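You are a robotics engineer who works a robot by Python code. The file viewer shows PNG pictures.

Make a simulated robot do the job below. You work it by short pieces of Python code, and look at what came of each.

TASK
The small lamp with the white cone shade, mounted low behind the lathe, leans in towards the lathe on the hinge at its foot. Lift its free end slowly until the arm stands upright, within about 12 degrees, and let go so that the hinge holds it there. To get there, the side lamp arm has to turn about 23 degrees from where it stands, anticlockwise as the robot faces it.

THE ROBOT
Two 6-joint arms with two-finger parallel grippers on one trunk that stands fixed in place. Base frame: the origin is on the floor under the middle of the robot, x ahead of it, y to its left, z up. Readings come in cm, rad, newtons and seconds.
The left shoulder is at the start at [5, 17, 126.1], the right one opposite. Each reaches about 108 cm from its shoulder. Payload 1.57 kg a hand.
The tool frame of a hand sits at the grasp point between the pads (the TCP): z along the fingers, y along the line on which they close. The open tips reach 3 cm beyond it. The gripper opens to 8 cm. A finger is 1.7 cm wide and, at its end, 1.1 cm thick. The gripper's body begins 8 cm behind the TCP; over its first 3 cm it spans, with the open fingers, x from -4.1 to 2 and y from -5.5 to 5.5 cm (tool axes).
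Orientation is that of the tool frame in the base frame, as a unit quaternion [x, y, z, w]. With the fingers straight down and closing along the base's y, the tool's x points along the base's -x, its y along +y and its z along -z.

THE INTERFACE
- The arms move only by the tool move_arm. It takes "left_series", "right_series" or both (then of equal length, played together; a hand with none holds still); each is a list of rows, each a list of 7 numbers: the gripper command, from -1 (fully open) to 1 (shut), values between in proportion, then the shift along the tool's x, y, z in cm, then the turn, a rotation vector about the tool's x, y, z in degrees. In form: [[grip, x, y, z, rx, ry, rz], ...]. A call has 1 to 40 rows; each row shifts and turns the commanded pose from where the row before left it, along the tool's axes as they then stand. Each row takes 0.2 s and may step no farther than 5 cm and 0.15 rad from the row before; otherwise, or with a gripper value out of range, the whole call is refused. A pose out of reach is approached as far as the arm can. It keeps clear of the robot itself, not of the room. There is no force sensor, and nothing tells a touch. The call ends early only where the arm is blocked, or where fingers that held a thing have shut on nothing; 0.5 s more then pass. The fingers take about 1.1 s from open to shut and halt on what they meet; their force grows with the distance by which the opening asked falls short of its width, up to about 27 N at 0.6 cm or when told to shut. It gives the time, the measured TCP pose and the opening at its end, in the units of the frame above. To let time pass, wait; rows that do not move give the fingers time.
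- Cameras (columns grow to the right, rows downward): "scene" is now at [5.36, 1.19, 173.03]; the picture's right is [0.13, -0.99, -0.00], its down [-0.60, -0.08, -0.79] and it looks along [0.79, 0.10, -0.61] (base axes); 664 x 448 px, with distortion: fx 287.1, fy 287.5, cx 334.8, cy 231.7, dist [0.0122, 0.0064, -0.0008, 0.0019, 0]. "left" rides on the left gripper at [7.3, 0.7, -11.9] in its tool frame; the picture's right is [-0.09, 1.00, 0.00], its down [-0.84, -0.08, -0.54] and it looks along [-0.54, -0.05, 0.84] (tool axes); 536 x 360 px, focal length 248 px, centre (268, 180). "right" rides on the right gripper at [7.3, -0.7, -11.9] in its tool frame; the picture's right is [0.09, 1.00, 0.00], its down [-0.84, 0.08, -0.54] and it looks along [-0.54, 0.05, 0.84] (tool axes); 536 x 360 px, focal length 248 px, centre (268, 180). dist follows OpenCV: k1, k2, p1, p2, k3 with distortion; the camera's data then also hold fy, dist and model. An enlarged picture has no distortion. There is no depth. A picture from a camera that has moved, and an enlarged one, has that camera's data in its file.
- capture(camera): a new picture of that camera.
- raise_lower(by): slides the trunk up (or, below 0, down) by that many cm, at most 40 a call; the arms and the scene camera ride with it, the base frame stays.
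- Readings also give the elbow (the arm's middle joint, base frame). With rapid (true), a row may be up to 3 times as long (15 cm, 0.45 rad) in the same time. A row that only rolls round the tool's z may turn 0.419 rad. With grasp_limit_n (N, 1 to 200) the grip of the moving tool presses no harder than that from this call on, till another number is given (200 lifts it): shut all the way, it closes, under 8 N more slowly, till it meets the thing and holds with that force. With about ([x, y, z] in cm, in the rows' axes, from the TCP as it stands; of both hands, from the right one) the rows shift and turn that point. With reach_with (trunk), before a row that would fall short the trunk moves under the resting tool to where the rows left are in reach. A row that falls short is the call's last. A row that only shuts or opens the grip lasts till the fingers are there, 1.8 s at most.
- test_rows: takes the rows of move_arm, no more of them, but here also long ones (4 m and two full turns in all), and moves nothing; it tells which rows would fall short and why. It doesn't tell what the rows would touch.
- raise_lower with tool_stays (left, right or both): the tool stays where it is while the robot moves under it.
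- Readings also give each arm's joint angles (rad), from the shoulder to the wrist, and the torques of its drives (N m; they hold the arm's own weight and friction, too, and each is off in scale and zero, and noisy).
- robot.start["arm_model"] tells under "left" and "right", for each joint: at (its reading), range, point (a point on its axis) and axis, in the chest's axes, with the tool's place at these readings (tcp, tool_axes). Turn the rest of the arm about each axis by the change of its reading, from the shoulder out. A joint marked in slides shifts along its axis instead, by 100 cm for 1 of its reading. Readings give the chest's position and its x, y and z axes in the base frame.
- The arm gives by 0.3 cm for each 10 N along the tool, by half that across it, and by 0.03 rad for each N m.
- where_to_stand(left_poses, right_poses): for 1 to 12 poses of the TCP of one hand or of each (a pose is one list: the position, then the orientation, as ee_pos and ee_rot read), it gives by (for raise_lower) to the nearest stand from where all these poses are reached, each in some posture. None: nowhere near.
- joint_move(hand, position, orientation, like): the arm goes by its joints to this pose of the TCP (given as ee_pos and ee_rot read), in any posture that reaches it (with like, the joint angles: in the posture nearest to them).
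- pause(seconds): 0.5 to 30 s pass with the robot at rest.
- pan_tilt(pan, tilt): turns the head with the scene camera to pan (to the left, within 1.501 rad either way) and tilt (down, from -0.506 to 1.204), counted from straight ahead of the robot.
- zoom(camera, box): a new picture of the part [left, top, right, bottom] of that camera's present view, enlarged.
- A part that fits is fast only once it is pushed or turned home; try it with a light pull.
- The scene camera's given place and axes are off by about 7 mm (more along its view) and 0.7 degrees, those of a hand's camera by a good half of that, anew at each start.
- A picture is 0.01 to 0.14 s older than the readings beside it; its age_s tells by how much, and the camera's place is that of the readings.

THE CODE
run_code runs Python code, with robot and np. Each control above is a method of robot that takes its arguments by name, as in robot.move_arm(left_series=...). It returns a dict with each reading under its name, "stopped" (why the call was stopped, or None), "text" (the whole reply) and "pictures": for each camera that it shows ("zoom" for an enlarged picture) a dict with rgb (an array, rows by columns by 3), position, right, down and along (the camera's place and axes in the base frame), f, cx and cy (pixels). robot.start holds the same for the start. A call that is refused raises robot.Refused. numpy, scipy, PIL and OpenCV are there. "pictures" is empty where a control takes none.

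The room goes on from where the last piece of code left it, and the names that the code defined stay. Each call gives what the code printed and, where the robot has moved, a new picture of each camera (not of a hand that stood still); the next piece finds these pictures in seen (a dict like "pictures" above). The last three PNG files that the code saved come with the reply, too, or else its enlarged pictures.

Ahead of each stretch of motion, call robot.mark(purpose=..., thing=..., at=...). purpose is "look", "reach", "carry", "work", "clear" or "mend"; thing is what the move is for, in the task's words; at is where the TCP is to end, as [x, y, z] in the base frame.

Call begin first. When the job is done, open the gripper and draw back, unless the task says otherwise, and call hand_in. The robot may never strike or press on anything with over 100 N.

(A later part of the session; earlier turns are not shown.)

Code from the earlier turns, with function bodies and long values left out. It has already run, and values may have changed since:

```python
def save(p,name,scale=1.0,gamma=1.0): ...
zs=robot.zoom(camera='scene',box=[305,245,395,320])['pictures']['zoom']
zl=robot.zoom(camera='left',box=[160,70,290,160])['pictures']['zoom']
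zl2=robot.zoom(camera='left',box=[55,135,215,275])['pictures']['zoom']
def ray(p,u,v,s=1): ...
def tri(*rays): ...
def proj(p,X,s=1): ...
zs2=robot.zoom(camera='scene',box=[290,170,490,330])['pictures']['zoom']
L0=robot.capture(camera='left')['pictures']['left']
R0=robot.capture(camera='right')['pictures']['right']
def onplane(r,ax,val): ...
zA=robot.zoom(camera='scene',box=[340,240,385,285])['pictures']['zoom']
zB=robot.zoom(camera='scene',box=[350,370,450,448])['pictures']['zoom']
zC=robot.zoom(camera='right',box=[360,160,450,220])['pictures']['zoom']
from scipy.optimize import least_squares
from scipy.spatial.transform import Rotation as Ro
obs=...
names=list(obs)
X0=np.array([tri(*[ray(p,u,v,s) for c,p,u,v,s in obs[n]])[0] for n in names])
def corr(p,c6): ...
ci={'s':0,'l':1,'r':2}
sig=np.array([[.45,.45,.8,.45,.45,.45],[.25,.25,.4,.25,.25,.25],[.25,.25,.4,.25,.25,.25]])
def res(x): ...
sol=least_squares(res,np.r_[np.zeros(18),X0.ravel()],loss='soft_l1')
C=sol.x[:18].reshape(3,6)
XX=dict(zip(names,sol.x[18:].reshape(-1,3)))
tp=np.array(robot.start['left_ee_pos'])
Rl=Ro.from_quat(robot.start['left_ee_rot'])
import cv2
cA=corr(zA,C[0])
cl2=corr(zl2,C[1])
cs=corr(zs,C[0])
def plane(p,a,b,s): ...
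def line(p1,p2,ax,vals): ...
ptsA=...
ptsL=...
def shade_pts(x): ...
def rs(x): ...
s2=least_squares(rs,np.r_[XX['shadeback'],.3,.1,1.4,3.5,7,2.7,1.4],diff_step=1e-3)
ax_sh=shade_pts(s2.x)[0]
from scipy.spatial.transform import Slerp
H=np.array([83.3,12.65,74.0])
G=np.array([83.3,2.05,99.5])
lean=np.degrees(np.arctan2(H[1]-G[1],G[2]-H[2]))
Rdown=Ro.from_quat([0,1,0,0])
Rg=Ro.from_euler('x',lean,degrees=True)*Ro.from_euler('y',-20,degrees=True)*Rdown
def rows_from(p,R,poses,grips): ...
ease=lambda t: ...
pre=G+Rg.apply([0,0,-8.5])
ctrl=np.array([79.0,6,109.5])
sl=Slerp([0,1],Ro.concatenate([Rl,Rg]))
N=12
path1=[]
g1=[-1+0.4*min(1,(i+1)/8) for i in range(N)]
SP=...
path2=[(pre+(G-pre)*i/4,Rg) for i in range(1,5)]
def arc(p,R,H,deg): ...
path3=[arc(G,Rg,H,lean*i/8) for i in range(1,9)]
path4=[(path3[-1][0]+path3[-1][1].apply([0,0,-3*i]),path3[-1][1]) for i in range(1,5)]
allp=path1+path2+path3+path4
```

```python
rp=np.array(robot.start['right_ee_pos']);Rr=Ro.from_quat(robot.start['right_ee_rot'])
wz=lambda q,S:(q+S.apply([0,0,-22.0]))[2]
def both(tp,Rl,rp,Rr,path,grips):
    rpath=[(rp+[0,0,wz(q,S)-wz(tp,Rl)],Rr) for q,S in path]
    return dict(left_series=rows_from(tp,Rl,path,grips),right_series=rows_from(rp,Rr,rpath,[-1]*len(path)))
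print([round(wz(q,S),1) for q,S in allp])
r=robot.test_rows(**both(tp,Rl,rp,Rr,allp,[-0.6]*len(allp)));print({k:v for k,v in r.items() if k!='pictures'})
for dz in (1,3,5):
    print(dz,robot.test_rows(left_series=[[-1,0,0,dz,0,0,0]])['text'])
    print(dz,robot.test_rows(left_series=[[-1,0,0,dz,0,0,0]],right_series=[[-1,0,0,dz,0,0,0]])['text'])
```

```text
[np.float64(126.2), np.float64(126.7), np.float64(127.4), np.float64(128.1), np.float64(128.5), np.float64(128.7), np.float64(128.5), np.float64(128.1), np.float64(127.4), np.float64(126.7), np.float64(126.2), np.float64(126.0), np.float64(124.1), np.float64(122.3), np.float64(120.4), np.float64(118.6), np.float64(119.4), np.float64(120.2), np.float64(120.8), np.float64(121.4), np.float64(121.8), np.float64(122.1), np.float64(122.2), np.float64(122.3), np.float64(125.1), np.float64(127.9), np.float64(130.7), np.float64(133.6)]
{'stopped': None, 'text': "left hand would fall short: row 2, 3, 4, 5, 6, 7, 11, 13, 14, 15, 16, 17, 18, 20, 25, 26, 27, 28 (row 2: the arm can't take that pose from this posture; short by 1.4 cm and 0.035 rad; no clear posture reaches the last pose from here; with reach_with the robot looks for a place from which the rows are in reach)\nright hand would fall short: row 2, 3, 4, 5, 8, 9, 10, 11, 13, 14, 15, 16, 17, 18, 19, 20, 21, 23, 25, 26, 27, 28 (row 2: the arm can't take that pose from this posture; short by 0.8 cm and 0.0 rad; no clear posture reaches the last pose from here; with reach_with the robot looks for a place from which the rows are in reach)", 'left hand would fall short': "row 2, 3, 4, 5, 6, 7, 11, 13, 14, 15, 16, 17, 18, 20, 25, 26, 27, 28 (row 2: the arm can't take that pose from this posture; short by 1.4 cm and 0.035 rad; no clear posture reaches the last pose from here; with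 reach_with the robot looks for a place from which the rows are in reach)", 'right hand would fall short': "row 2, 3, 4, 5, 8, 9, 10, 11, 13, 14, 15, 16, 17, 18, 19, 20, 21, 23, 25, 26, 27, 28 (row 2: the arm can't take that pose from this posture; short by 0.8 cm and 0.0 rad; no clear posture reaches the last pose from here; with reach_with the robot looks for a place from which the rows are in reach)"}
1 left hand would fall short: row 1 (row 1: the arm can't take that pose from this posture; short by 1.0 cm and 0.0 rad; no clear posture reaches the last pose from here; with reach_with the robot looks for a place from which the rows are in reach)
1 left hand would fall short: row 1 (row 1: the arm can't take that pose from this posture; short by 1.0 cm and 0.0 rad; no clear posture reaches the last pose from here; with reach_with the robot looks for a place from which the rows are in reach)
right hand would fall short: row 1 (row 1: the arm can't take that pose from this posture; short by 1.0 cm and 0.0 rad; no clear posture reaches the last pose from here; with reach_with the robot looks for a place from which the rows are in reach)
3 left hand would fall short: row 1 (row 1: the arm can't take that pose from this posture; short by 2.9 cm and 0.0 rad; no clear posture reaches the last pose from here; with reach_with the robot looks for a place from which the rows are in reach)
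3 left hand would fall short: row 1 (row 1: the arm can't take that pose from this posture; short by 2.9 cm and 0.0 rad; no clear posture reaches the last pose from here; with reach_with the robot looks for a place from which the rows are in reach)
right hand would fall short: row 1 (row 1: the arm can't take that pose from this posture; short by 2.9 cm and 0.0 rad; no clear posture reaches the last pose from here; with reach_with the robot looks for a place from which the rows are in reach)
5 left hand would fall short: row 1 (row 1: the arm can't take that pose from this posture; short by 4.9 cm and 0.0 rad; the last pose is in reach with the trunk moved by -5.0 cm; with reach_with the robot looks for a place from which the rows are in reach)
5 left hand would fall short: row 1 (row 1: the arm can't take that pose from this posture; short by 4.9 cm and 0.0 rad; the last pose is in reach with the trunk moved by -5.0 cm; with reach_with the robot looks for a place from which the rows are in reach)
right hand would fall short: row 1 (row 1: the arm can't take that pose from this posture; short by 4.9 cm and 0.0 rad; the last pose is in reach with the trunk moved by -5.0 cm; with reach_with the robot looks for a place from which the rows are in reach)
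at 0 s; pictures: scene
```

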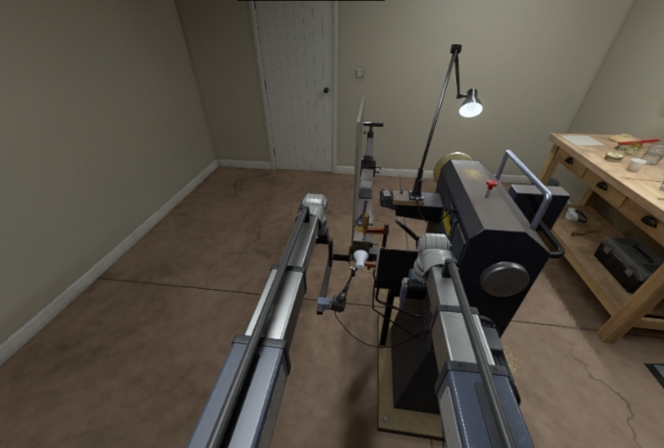

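```python
print('motor',[onplane(ray(R0,*uv,2.5),0,75.0) for uv in [(452,350),(400,400),(230,432)]])
LW=22.0;OFF=0.7
H=np.array([83.2,12.65,74.0]);G=np.array([83.2,2.05,99.5])
ori=lambda roll,pitch:Ro.from_euler('x',roll,degrees=True)*Ro.from_euler('y',-pitch,degrees=True)*Rdown
ROLL,PITCH=9,32
Rg=ori(ROLL,PITCH);Tg=G+Rg.apply([0,0,-OFF])
W0=wz(tp,Rl);Wg=wz(Tg,Rg);print(Tg,W0,Wg)
N=11;path1=[]
for i in range(1,N+1):
    t=ease(i/N);tr=min(1,i/8);tr=0.5*tr+0.5*ease(tr)
    S=ori(ROLL*tr,PITCH*tr);q=tp+(Tg-tp)*t;q[2]=W0+S.apply([0,0,LW])[2];path1.append((q,S))
g1=[-1+0.35*min(1,(i+1)/8) for i in range(N)]
for (q,S),g in zip(path1,g1):
    w=(1-g)*2
    F=q+S.apply([(a,b,3) for a in(-.85,.85) for b in (-w-1.1,-w,w,w+1.1)])
    print(q.round(1),np.linalg.norm(F[:,None]-SP[None],axis=2).min().round(1))
rows1=rows_from(tp,Rl,path1,g1)
print(robot.test_rows(left_series=rows1)['text'])
def swing(G,H,W,deg,roll0,off):
    c=H+Ro.from_euler('x',-deg,degrees=True).apply(G-H);roll=roll0-deg
    p=np.degrees(np.arccos((W-c[2])/((LW+off)*np.cos(np.radians(roll)))))
    S=ori(roll,p);return c+S.apply([0,0,-off]),S
path3=[swing(G,H,Wg,lean*i/10,ROLL,OFF) for i in range(1,11)]
print([(q.round(1),round(float(np.degrees(np.arcsin(S.apply([0,0,1])[0]))),1)) for q,S in path3])
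up=np.array([0,0,W0-Wg])
allp=path1+[(q+up,S) for q,S in path3]+[(path3[-1][0]+up-[3*i,0,0],path3[-1][1]) for i in (1,2,3,4)]
print(robot.test_rows(left_series=rows_from(tp,Rl,allp,[-.6]*len(allp)))['text'])
```

```text
motor [array([ 75.  , -30.02,  75.79]), array([ 75.  , -30.87,  83.27]), array([ 75.  , -37.91,  88.01])]
[ 82.82905652   1.95713523 100.08632505] 125.94991200017601 118.51368382221365
[ 79.4  16.6 104. ] 8.4
[ 79.7  15.7 104.1] 7.6
[ 80.   14.2 104.4] 6.3
[ 80.4  12.5 104.9] 4.9
[ 80.9  10.5 105.5] 3.4
[ 81.3   8.4 106.2] 2.4
[ 81.8   6.5 107. ] 2.4
[ 82.2   4.7 107.5] 3.2
[ 82.5   3.3 107.5] 3.4
[ 82.7   2.3 107.5] 3.8
[ 82.8   2.  107.5] 4.0
every row is in reach
[(array([ 82.8,   3. , 100.5]), 34.3), (array([ 82.8,   4. , 100.8]), 36.2), (array([ 82.8,   5.1, 101.1]), 37.7), (array([ 82.8,   6.2, 101.4]), 38.9), (array([ 82.8,   7.3, 101.6]), 39.8), (array([ 82.7,   8.4, 101.8]), 40.4), (array([ 82.7,   9.5, 101.9]), 40.7), (array([ 82.7,  10.6, 102.1]), 40.7), (array([ 82.7,  11.7, 102.1]), 40.5), (array([ 82.7,  12.8, 102.1]), 40.0)]
every row is in reach
at 0 s; pictures: scene
```

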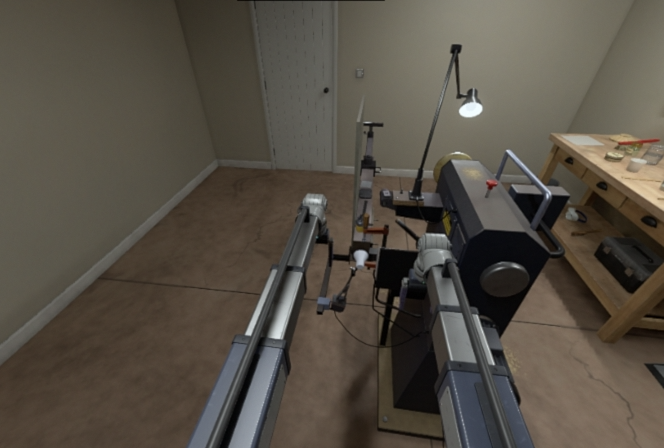

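```python
robot.mark(purpose='reach',thing='free end of the side lamp arm (neck of the white cone shade)',at=[round(float(v),1) for v in Tg])
r1=robot.move_arm(left_series=rows1);print(r1['text'])
L1=robot.capture(camera='left')['pictures']['left']
save(L1,'a.png',2.5,0.7)
```

```text
time: 2.8
left_ee_pos: [82.75, 1.87, 107.56]
left_ee_rot: [0.023, 0.958, 0.075, 0.277]
left_grip_width: 6.61
left_joint angles: [-0.267, 0.0, 0.127, 0.157, -0.309, -1.07, 0.3]
left_joint torques: [0.42, -0.04, -0.22, -0.38, -0.2, 0.36, -0.06]
left_elbow: [61.5, 1.78, 125.89]
right_ee_pos: [63.63, -16.0, 103.86]
right_ee_rot: [0.001, 1.0, 0.0, 0.0]
right_grip_width: 7.99
right_joint angles: [-0.019, 0.0, 0.093, 0.093, 0.0, -1.569, 0.019]
right_joint torques: [-0.02, -0.06, 0.29, 0.18, 0.0, -0.03, -0.01]
right_elbow: [53.78, -16.09, 125.99]
left joints allow a turn about the tool's z of: [3.316, -2.618]
trunk travel left (down, up): [-76.6, 20.4]
chest position: [0.05, -0.07, 126.11]
chest axes: [[1.0, 0.0, -0.0006], [0.0, 1.0, 0.0002], [0.0006, -0.0002, 1.0]]
head pan, tilt: [0.127, 0.654]
at 3 s; pictures: scene, left, a.png
```

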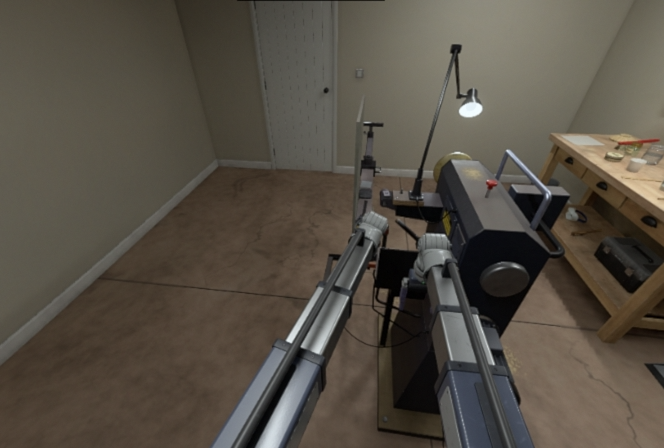

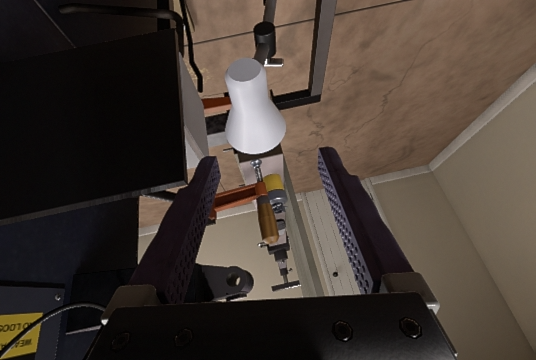

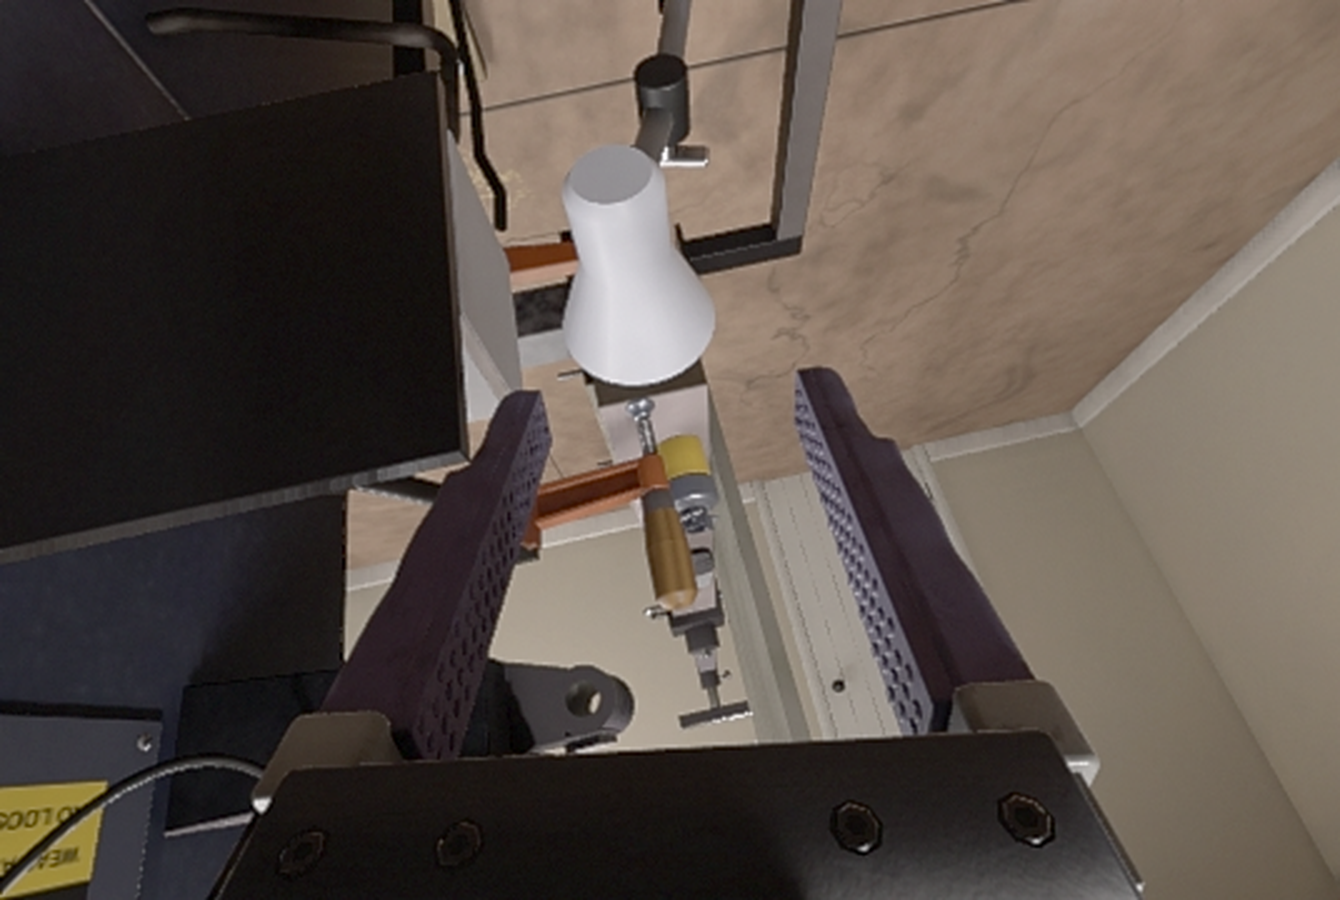

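```python
obs['shadeback'].append(('l',L1,611,175,2.5));obs['knuckle'].append(('l',L1,660,70,2.5))
obs['platelow'].append(('l',L1,436,71,2.5));obs['cfoot'].append(('l',L1,640,408,2.5))
for n in ('shadeback','knuckle','platelow','cfoot'): print(n,np.round(proj(corr(L1,C[1]),XX[n],2.5)))
sol=least_squares(res,sol.x,loss='soft_l1')
C=sol.x[:18].reshape(3,6);XX=dict(zip(names,sol.x[18:].reshape(-1,3)))
print(C.round(2),np.abs(sol.fun[18:]).max(),sol.fun[18:].std())
for n in ('pin','screw','knuckle','shadeback','platetop'): print(n,XX[n].round(2))
p1=np.array(r1['left_ee_pos']);R1=Ro.from_quat(r1['left_ee_rot'])
for t in [(.85,-3.3,3),(-.85,-3.3,3),(.85,3.3,3),(-.85,3.3,3)]:
    P=p1+R1.apply(t);print(t,np.round(proj(L1,P,2.5)),np.round(proj(corr(L1,C[1]),P,2.5)))
```

```text
shadeback [607. 167.]
knuckle [657.  66.]
platelow [439.  67.]
cfoot [642. 406.]
[[-0.51 -0.    0.22  0.37  0.14 -0.05]
 [ 0.01 -0.3  -0.42  0.06  0.26  0.03]
 [-0.29  0.15 -0.25  0.05 -0.05  0.07]] 1.734180853952489 0.5018127173433263
pin [81.33 12.63 74.24]
screw [82.67  9.14 78.27]
knuckle [82.67  4.39 94.25]
shadeback [81.45  2.04 99.78]
platetop [ 88.89  -4.81 103.01]
(0.85, -3.3, 3) [542. 361.] [542. 375.]
(-0.85, -3.3, 3) [554. 417.] [554. 430.]
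(0.85, 3.3, 3) [796. 340.] [790. 355.]
(-0.85, 3.3, 3) [795. 398.] [789. 411.]
at 3 s; pictures: none, as the robot has not moved
```

```python
robot.mark(purpose='reach',thing='free end of the side lamp arm (neck of the white cone shade)',at=[82.8,1.9,100.3])
r2=robot.raise_lower(by=-7.3);print(r2['text'])
L2=robot.capture(camera='left')['pictures']['left']
save(L2,'a.png',2.5,0.7)
for n in ('shadeback','knuckle'): print(n,np.round(proj(corr(L2,C[1]),XX[n],2.5)))
```

```text
time: 4.2
left_ee_pos: [82.74, 1.77, 100.39]
left_ee_rot: [0.023, 0.958, 0.075, 0.277]
left_grip_width: 6.61
left_joint angles: [-0.267, 0.0, 0.127, 0.157, -0.309, -1.07, 0.3]
left_joint torques: [0.39, -0.02, 0.32, 0.49, -0.2, 0.26, -0.04]
left_elbow: [61.08, 1.53, 118.59]
right_ee_pos: [63.59, -15.93, 96.68]
right_ee_rot: [0.001, 1.0, 0.0, 0.0]
right_grip_width: 7.99
right_joint angles: [-0.019, 0.0, 0.093, 0.093, 0.0, -1.569, 0.019]
right_joint torques: [0.25, -0.1, 0.39, 0.27, 0.02, -0.02, -0.02]
right_elbow: [53.19, -16.03, 118.95]
trunk travel left (down, up): [-69.3, 27.7]
chest position: [0.07, -0.05, 118.8]
chest axes: [[1.0, 0.0, -0.0005], [0.0, 1.0, 0.0002], [0.0005, -0.0002, 1.0]]
head pan, tilt: [0.127, 0.654]
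shadeback [666. 410.]
knuckle [713. 240.]
at 4 s; pictures: scene, right, left, a.png
```

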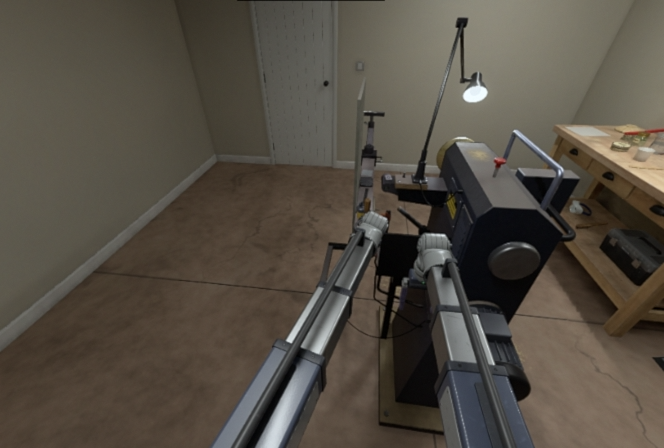

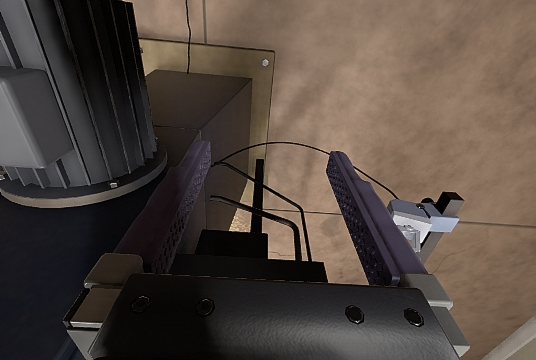

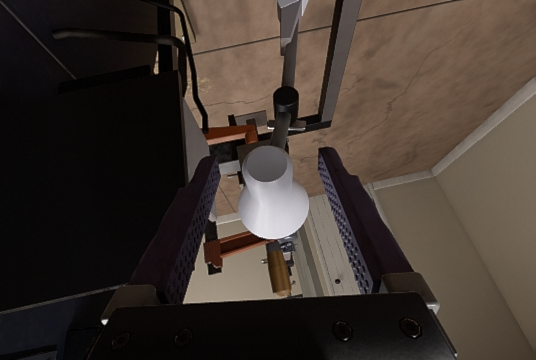

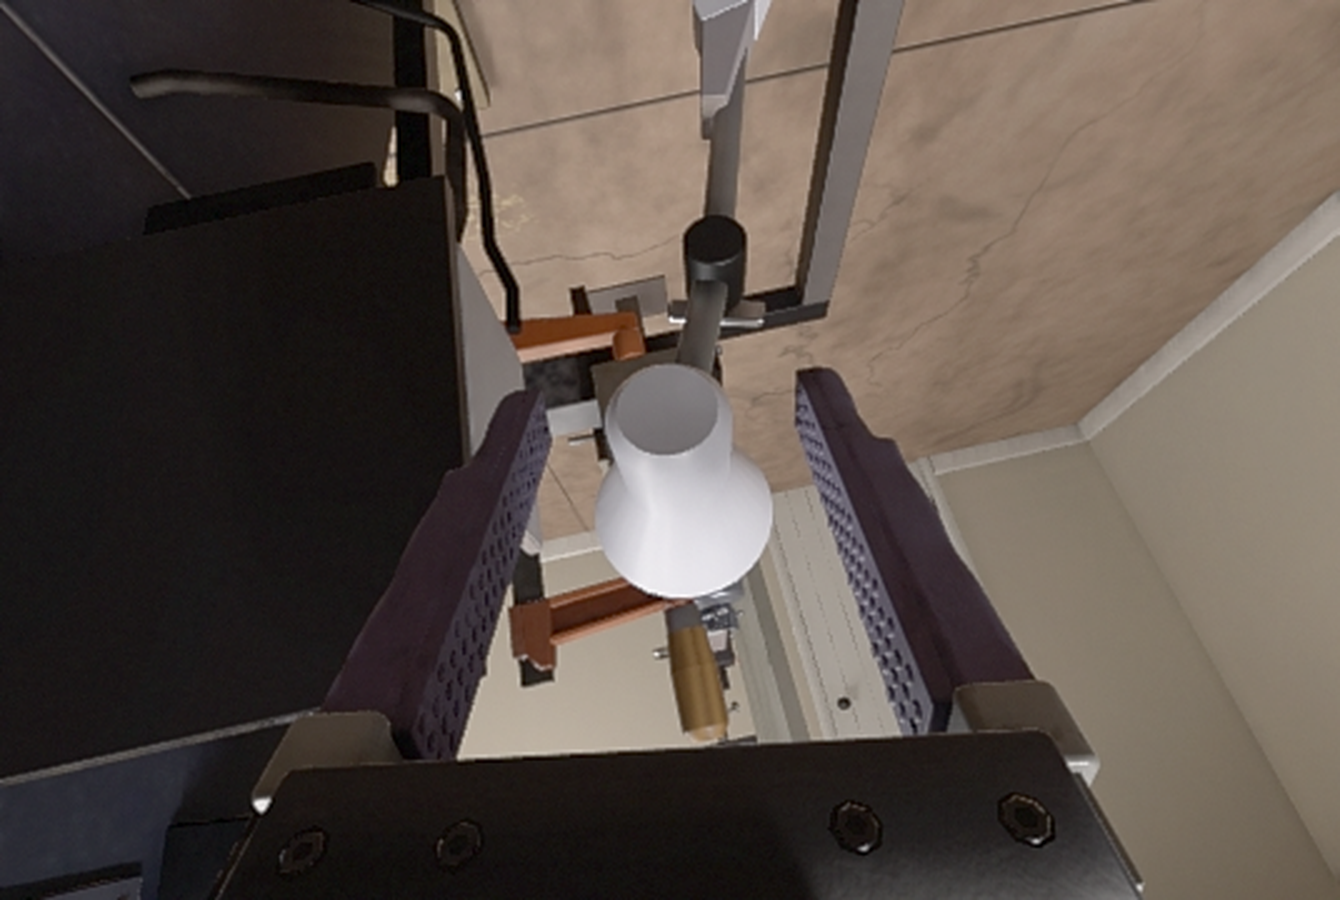

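```python
zR0=robot.zoom(camera='right',box=[375,180,475,260])['pictures']['zoom']
r3=robot.move_arm(left_series=[[1,0,0,0,0,0,0]],grasp_limit_n=14);print(r3['text'])
L3=robot.capture(camera='left')['pictures']['left']
save(L3,'a.png',2.5,0.7);save(zR0,'b.png',2,0.7)
```

```text
time: 6.3
left_ee_pos: [82.78, 1.79, 100.16]
left_ee_rot: [0.022, 0.959, 0.075, 0.273]
left_grip_width: 2.8
left_joint angles: [-0.267, 0.0, 0.127, 0.157, -0.309, -1.077, 0.298]
left_joint torques: [-2.02, -0.01, 1.73, 2.56, 0.18, 0.5, -0.03]
left_elbow: [61.34, 1.48, 118.96]
right_ee_pos: [63.57, -15.91, 96.69]
right_ee_rot: [0.001, 1.0, 0.0, 0.001]
right_grip_width: 7.99
right_joint angles: [-0.019, 0.0, 0.093, 0.093, 0.0, -1.569, 0.019]
right_joint torques: [0.23, -0.09, -0.14, -0.19, 0.02, -0.02, -0.01]
right_elbow: [53.19, -16.03, 118.95]
left joints allow a turn about the tool's z of: [3.316, -2.618]
trunk travel left (down, up): [-69.3, 27.7]
chest position: [0.06, -0.02, 118.8]
chest axes: [[1.0, 0.0001, -0.0004], [-0.0001, 1.0, 0.0], [0.0004, 0.0, 1.0]]
head pan, tilt: [0.127, 0.654]
at 6 s; pictures: scene, left, a.png, b.png
```

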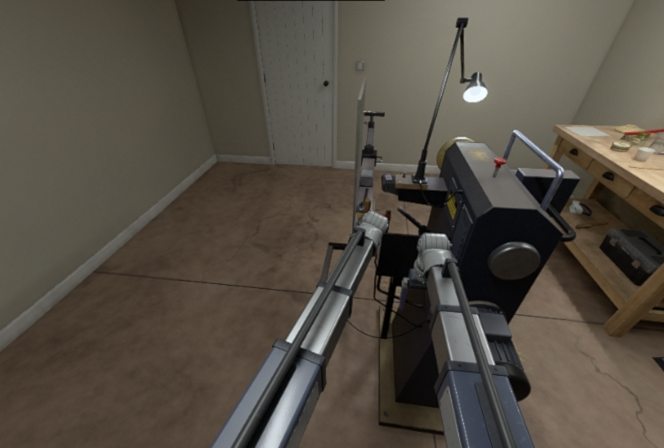

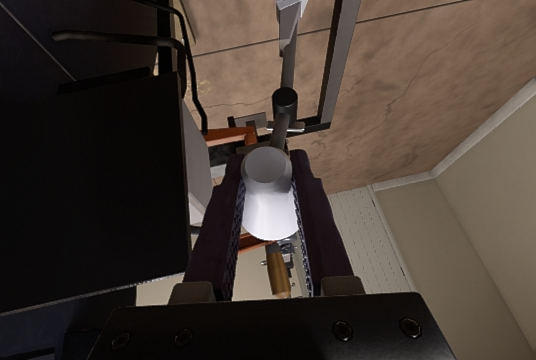

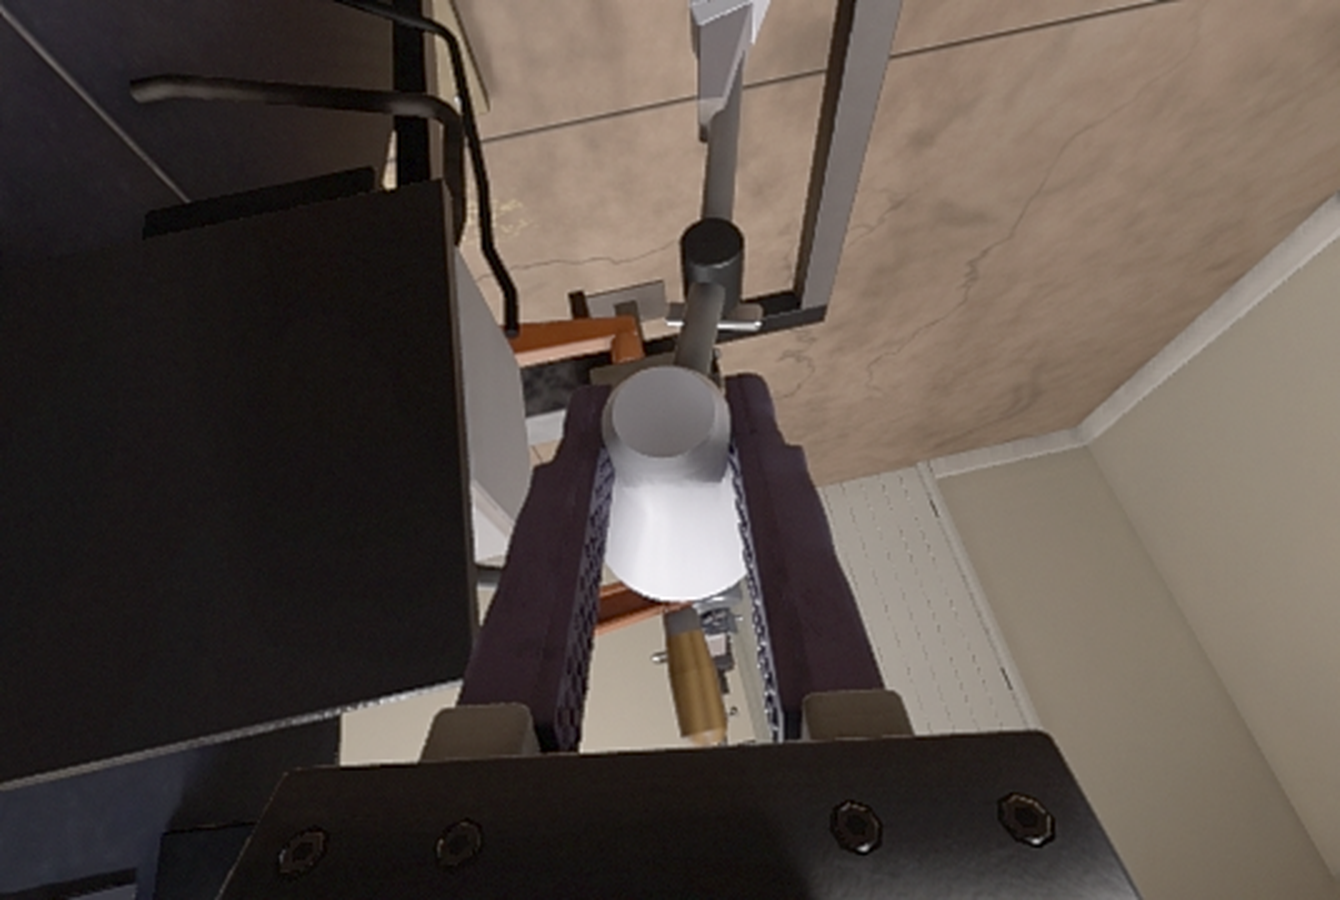

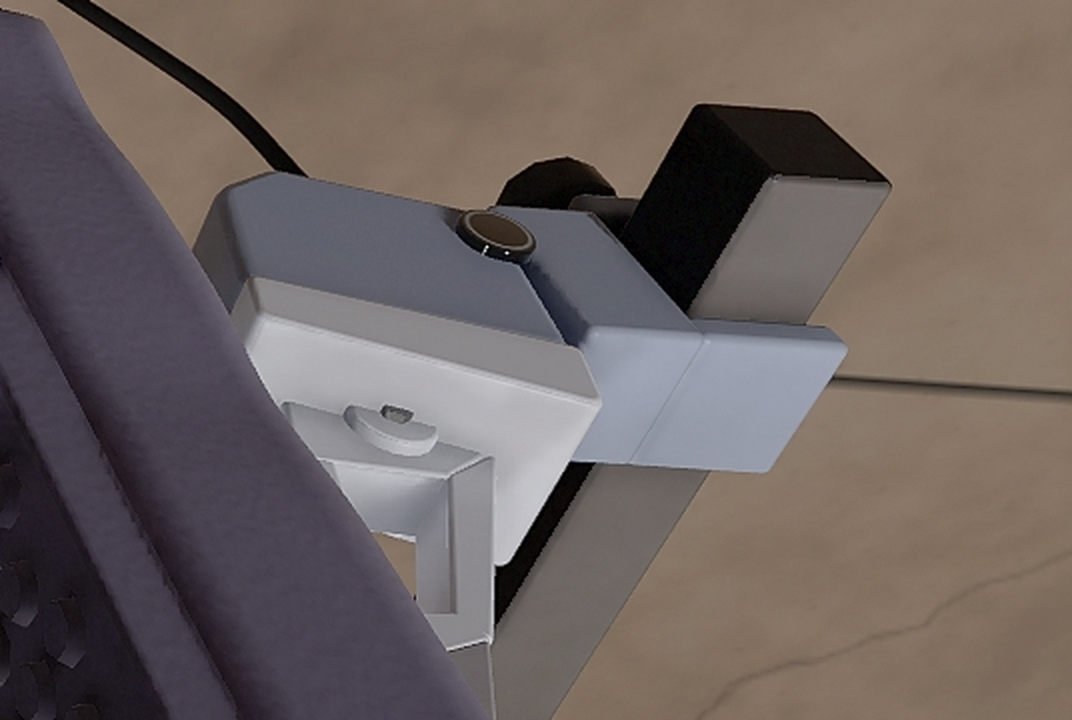

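```python
Tc=np.array([82.78,1.85,100.25]);Gc=Tc+Rg.apply([0,0,OFF]);Hc=np.array([Gc[0],12.6,74.2]);Wc=wz(Tc,Rg)
N=26
def prof(t,a=0.2):
    v=1/(1-a)
    return v*t*t/(2*a) if t<a else (1-v*(1-t)**2/(2*a) if t>1-a else v*(t-a/2))
path3=[swing(Gc,Hc,Wc,22.2*prof(i/N),ROLL,OFF) for i in range(1,N+1)]
rows3=rows_from(Tc,Rg,path3,[1]*N)
t=robot.test_rows(left_series=rows3)['text'];print(t,path3[-1][0])
if t.startswith('every'):
    robot.mark(purpose='work',thing='side lamp arm',at=[round(float(v),1) for v in path3[-1][0]])
    r4=robot.move_arm(left_series=rows3);print(r4['text'],r4['stopped'])
    L4=robot.capture(camera='left')['pictures']['left']
    zR1=robot.zoom(camera='right',box=[375,180,475,260])['pictures']['zoom']
    save(L4,'a.png',2.5,0.7);save(zR1,'b.png',2,0.7)
```

```text
every row is in reach [ 82.69891758  12.47613671 102.32312981]
time: 11.6
left_ee_pos: [82.2, 12.24, 102.43]
left_ee_rot: [-0.04, 0.932, -0.11, 0.344]
left_grip_width: 3.09
left_joint angles: [-0.012, 0.0, 0.099, 0.127, 0.225, -0.86, 0.014]
left_joint torques: [2.67, -0.02, 8.14, 11.45, 0.18, 3.11, 0.09]
left_elbow: [57.95, 16.38, 118.88]
right_ee_pos: [63.61, -15.92, 96.69]
right_ee_rot: [0.001, 1.0, 0.0, 0.0]
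right_grip_width: 7.99
right_joint angles: [-0.019, 0.0, 0.093, 0.093, 0.0, -1.569, 0.019]
right_joint torques: [0.31, -0.08, -0.29, -0.29, 0.01, -0.02, -0.01]
right_elbow: [53.35, -16.01, 118.81]
left joints allow a turn about the tool's z of: [2.967, -2.967]
trunk travel left (down, up): [-69.3, 27.7]
chest position: [0.09, -0.03, 118.82]
chest axes: [[1.0, 0.0001, -0.0007], [-0.0001, 1.0, 0.0001], [0.0007, -0.0001, 1.0]]
head pan, tilt: [0.127, 0.654] None
at 12 s; pictures: scene, left, a.png, b.png
```

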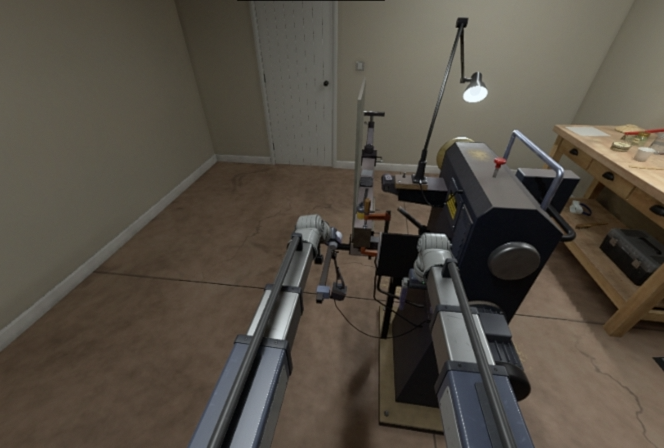

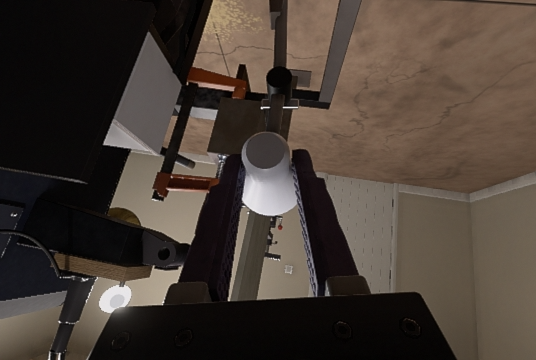

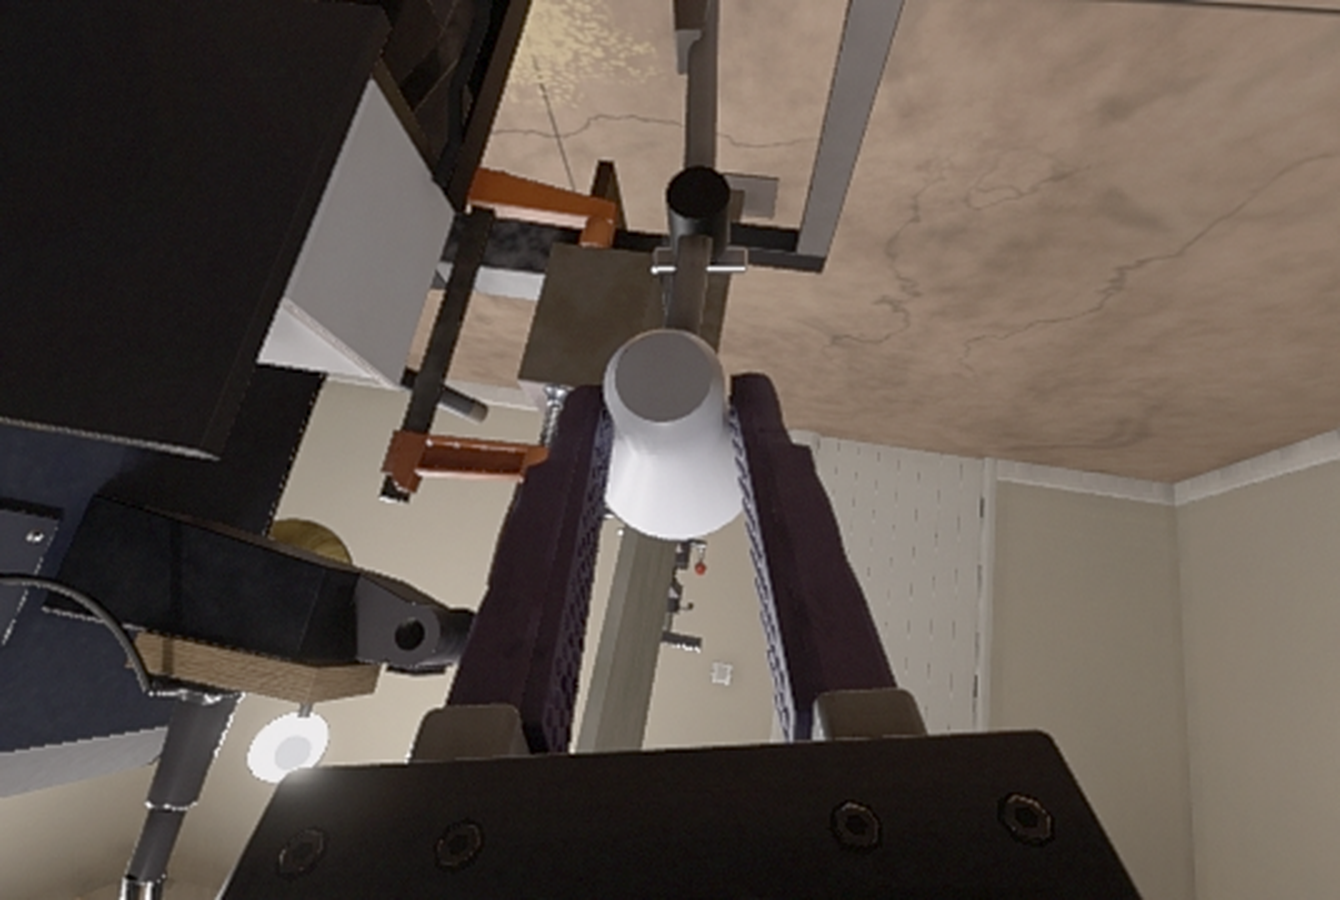

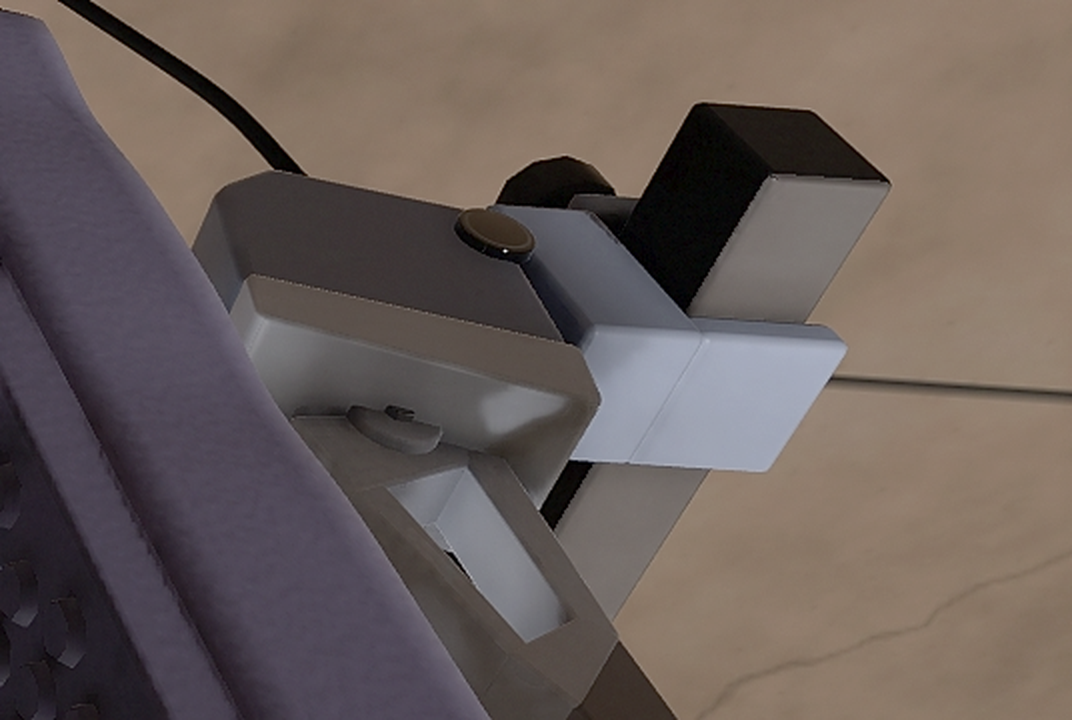

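```python
c4=corr(L4,C[1])
sb=onplane(ray(c4,663,377,2.5),0,XX['shadeback'][0]);kn=onplane(ray(c4,698,193,2.5),0,XX['knuckle'][0])
print(sb,kn)
Hs=XX['screw']
ang=lambda P:np.degrees(np.arctan2(Hs[1]-P[1],P[2]-Hs[2]));rad=lambda P:np.hypot(*(P-Hs)[1:])
for a,b in ((XX['shadeback'],sb),(XX['knuckle'],kn)): print(ang(a),ang(b),ang(a)-ang(b),rad(a),rad(b))
print('upper rod',np.degrees(np.arctan2(*( (XX['shadeback']-XX['knuckle'])[1:]*[-1,1]))),np.degrees(np.arctan2(*((sb-kn)[1:]*[-1,1]))))
zS=robot.zoom(camera='scene',box=[290,220,400,310])['pictures']['zoom'];save(zS,'a.png',2,0.7)
print([np.round(proj(corr(zS,C[0]),P,2)) for P in (sb,kn,Hs)])
```

```text
[ 81.45  11.86 100.85] [82.67 11.66 94.86]
18.25638953105931 -6.871542749856387 25.127932280915694 22.646967643727738 22.744827747028733
16.56404094907857 -8.64069698530021 25.20473793437878 16.668540322298085 16.781925347668544
upper rod 22.95785424756734 -1.9123373012261693
[array([545., 270.]), array([555., 374.]), array([617., 687.])]
at 12 s; pictures: a.png
```

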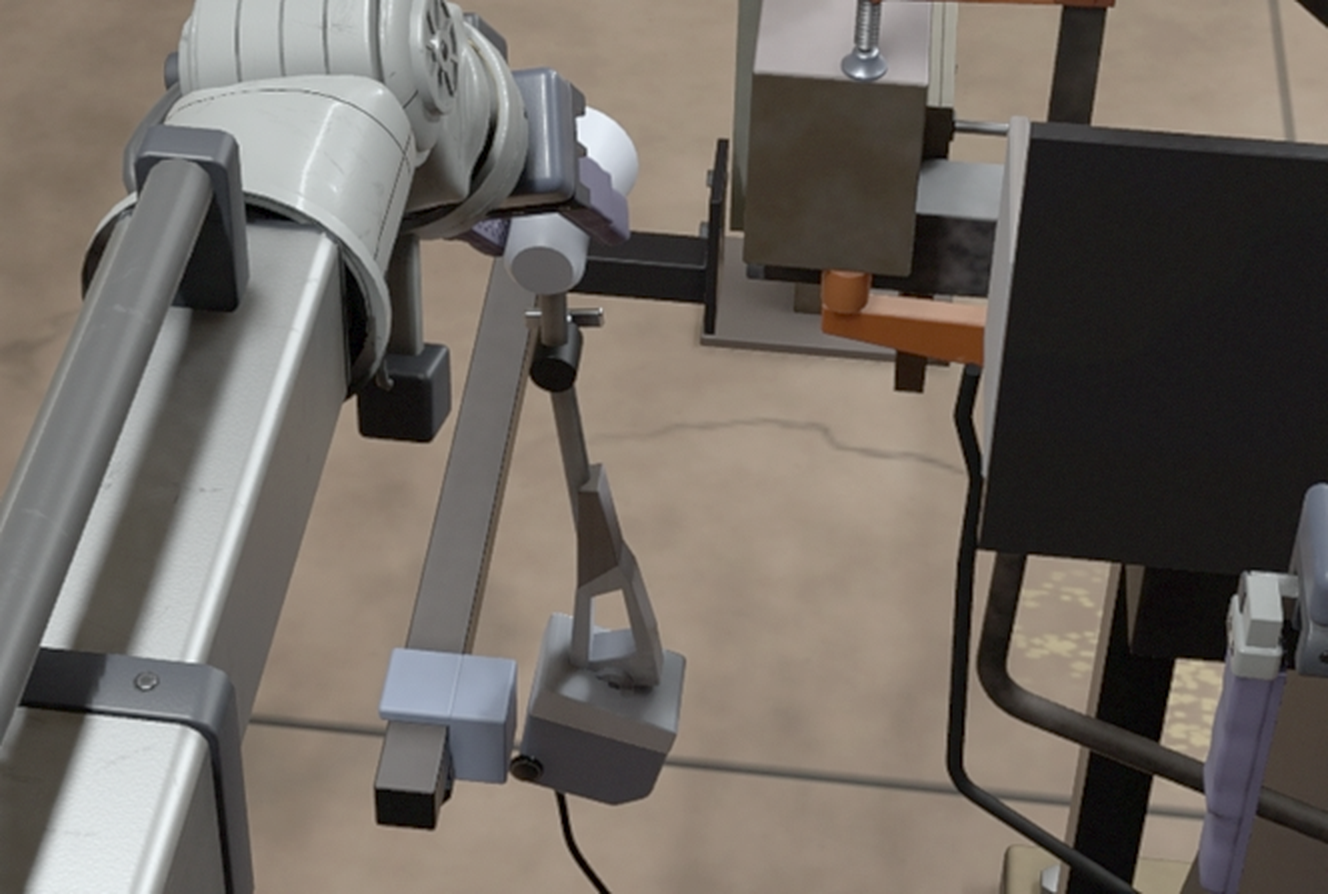

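```python
pe,Re=path3[-1]
back=[(pe-np.array([13*prof(i/7,0.35),0,0]),Re) for i in range(1,8)]
rows4=[[-1,0,0,0,0,0,0]]+rows_from(pe,Re,back,[-1]*7)
t=robot.test_rows(left_series=rows4)['text'];print(t)
if t.startswith('every'):
    robot.mark(purpose='clear',thing='side lamp arm',at=[round(float(v),1) for v in back[-1][0]])
    r5=robot.move_arm(left_series=rows4);print(r5['text'],r5['stopped'])
    L5=robot.capture(camera='left')['pictures']['left']
    zS=robot.zoom(camera='scene',box=[290,220,400,310])['pictures']['zoom']
    save(L5,'a.png',2.5,0.7);save(zS,'b.png',2,0.7)
    print([np.round(proj(corr(L5,C[1]),P,2.5)) for P in (sb,kn)])
```

```text
every row is in reach
time: 14.7
left_ee_pos: [69.53, 12.74, 102.27]
left_ee_rot: [-0.038, 0.933, -0.109, 0.34]
left_grip_width: 8.02
left_joint angles: [-0.007, 0.0, 0.038, 0.065, 0.227, -0.869, 0.007]
left_joint torques: [0.5, -0.02, -0.46, -0.52, 0.23, 0.5, -0.06]
left_elbow: [45.43, 16.55, 118.77]
right_ee_pos: [63.57, -15.92, 96.68]
right_ee_rot: [0.001, 1.0, 0.0, 0.0]
right_grip_width: 7.99
right_joint angles: [-0.019, 0.0, 0.093, 0.093, 0.0, -1.569, 0.019]
right_joint torques: [-0.12, -0.1, 0.03, -0.07, 0.01, -0.02, -0.02]
right_elbow: [53.34, -16.1, 118.58]
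left joints allow a turn about the tool's z of: [2.967, -2.967]
trunk travel left (down, up): [-69.3, 27.7]
chest position: [0.06, -0.02, 118.79]
chest axes: [[1.0, 0.0, -0.0004], [0.0, 1.0, 0.0], [0.0004, 0.0, 1.0]]
head pan, tilt: [0.127, 0.654] None
[array([674., 499.]), array([693., 381.])]
at 15 s; pictures: scene, left, a.png, b.png
```

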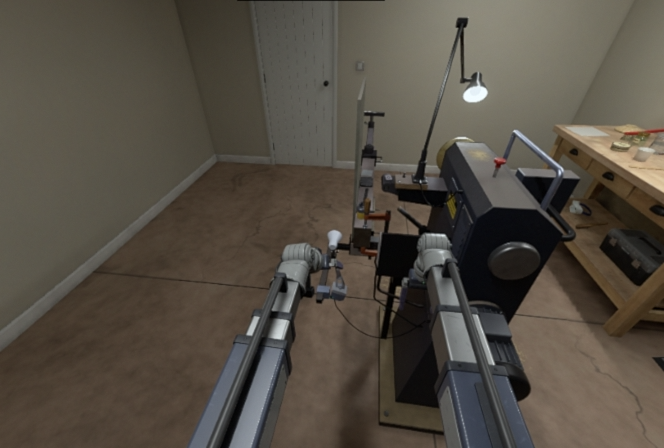

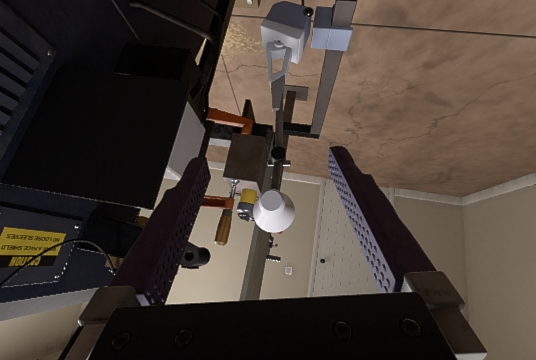

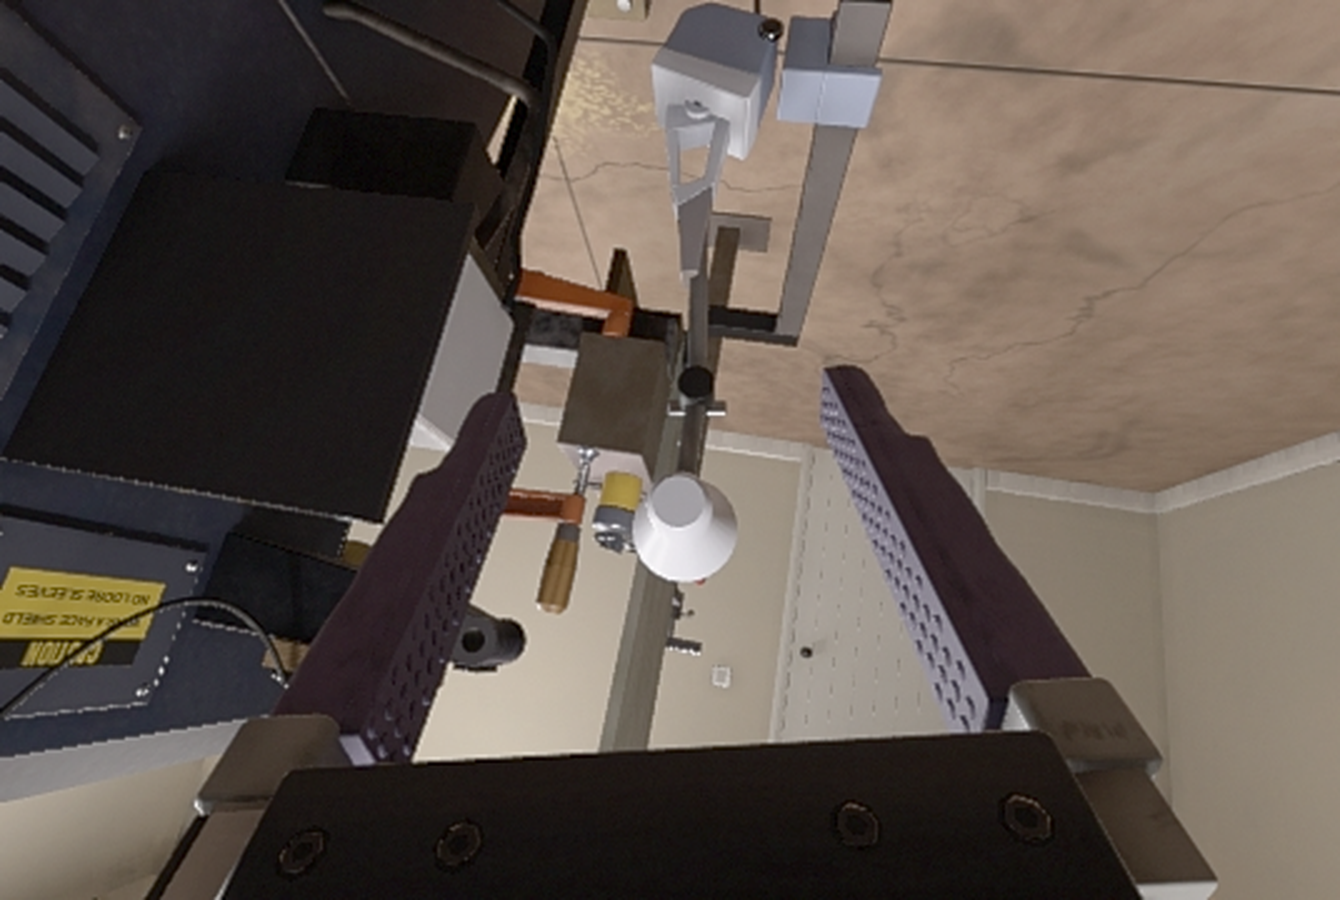

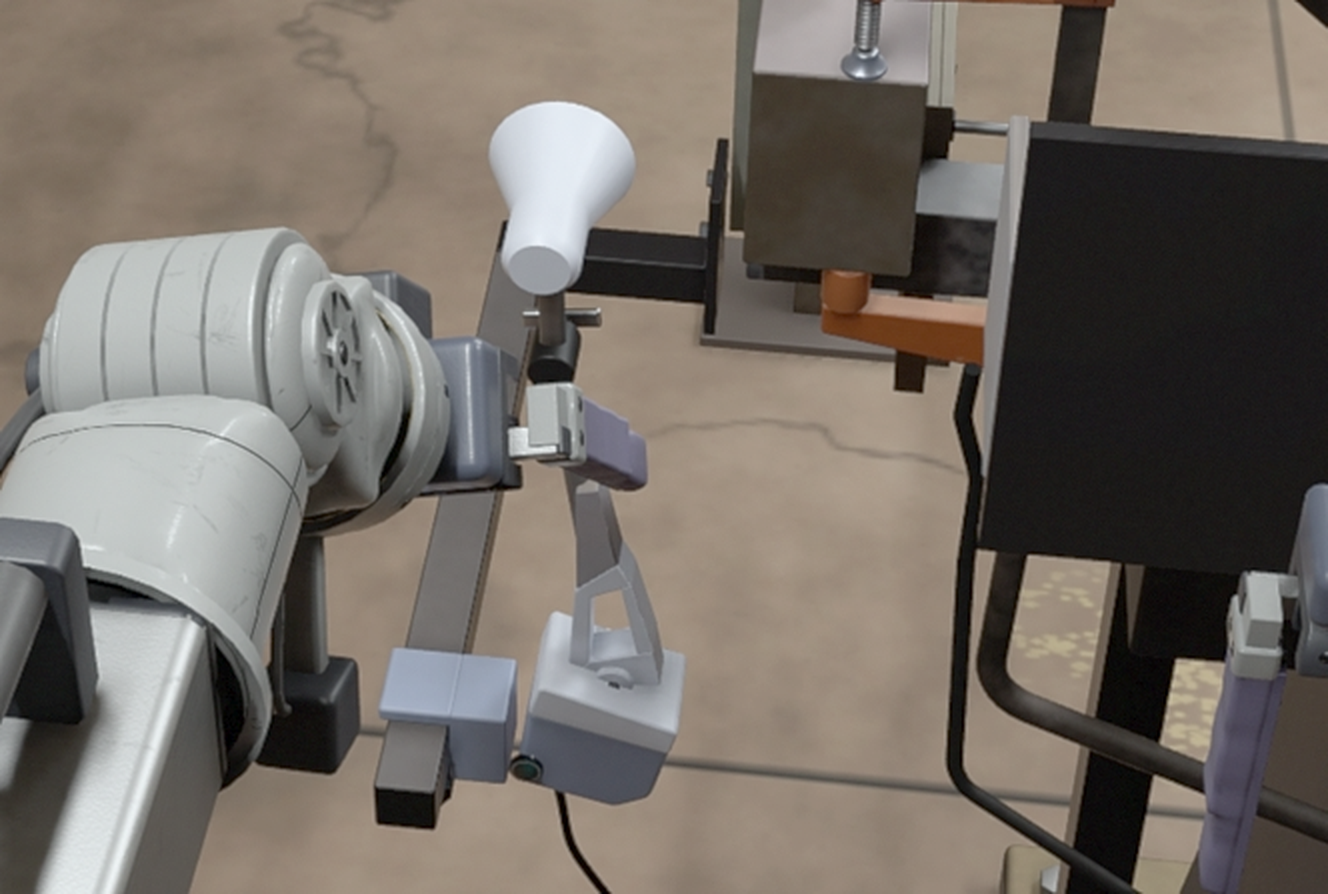

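```python
import time
sbf=tri(ray(corr(L5,C[1]),680,500,2.5),ray(corr(zS,C[0]),540,270,2));print(sbf,'lean',ang(sbf[0]),'turned',ang(XX['shadeback'])-ang(sbf[0]))
time.sleep(2.5)
rz=robot.zoom(camera='scene',box=[290,220,400,310]);zS2=rz['pictures']['zoom']
def cen(p):
    a=p['rgb'][40:150,235:330].astype(int);m=(a[...,2]>150)&(a[...,2]>a[...,0]);return np.argwhere(m).mean(0).round(2),m.sum()
print(cen(zS),cen(zS2))
```

```text
(array([ 81.43,  12.07, 100.83]), [0.04, 0.04]) lean -7.402636813976405 turned 25.659026345035713
(array([46.66, 42.95]), np.int64(3893)) (array([46.61, 42.96]), np.int64(3895))
at 15 s; pictures: 048_zoom.png
```

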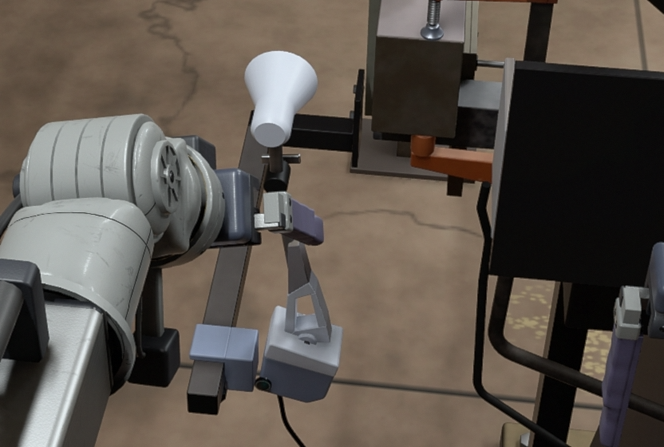

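Request:
hand_in()

```text
Handed in.
```

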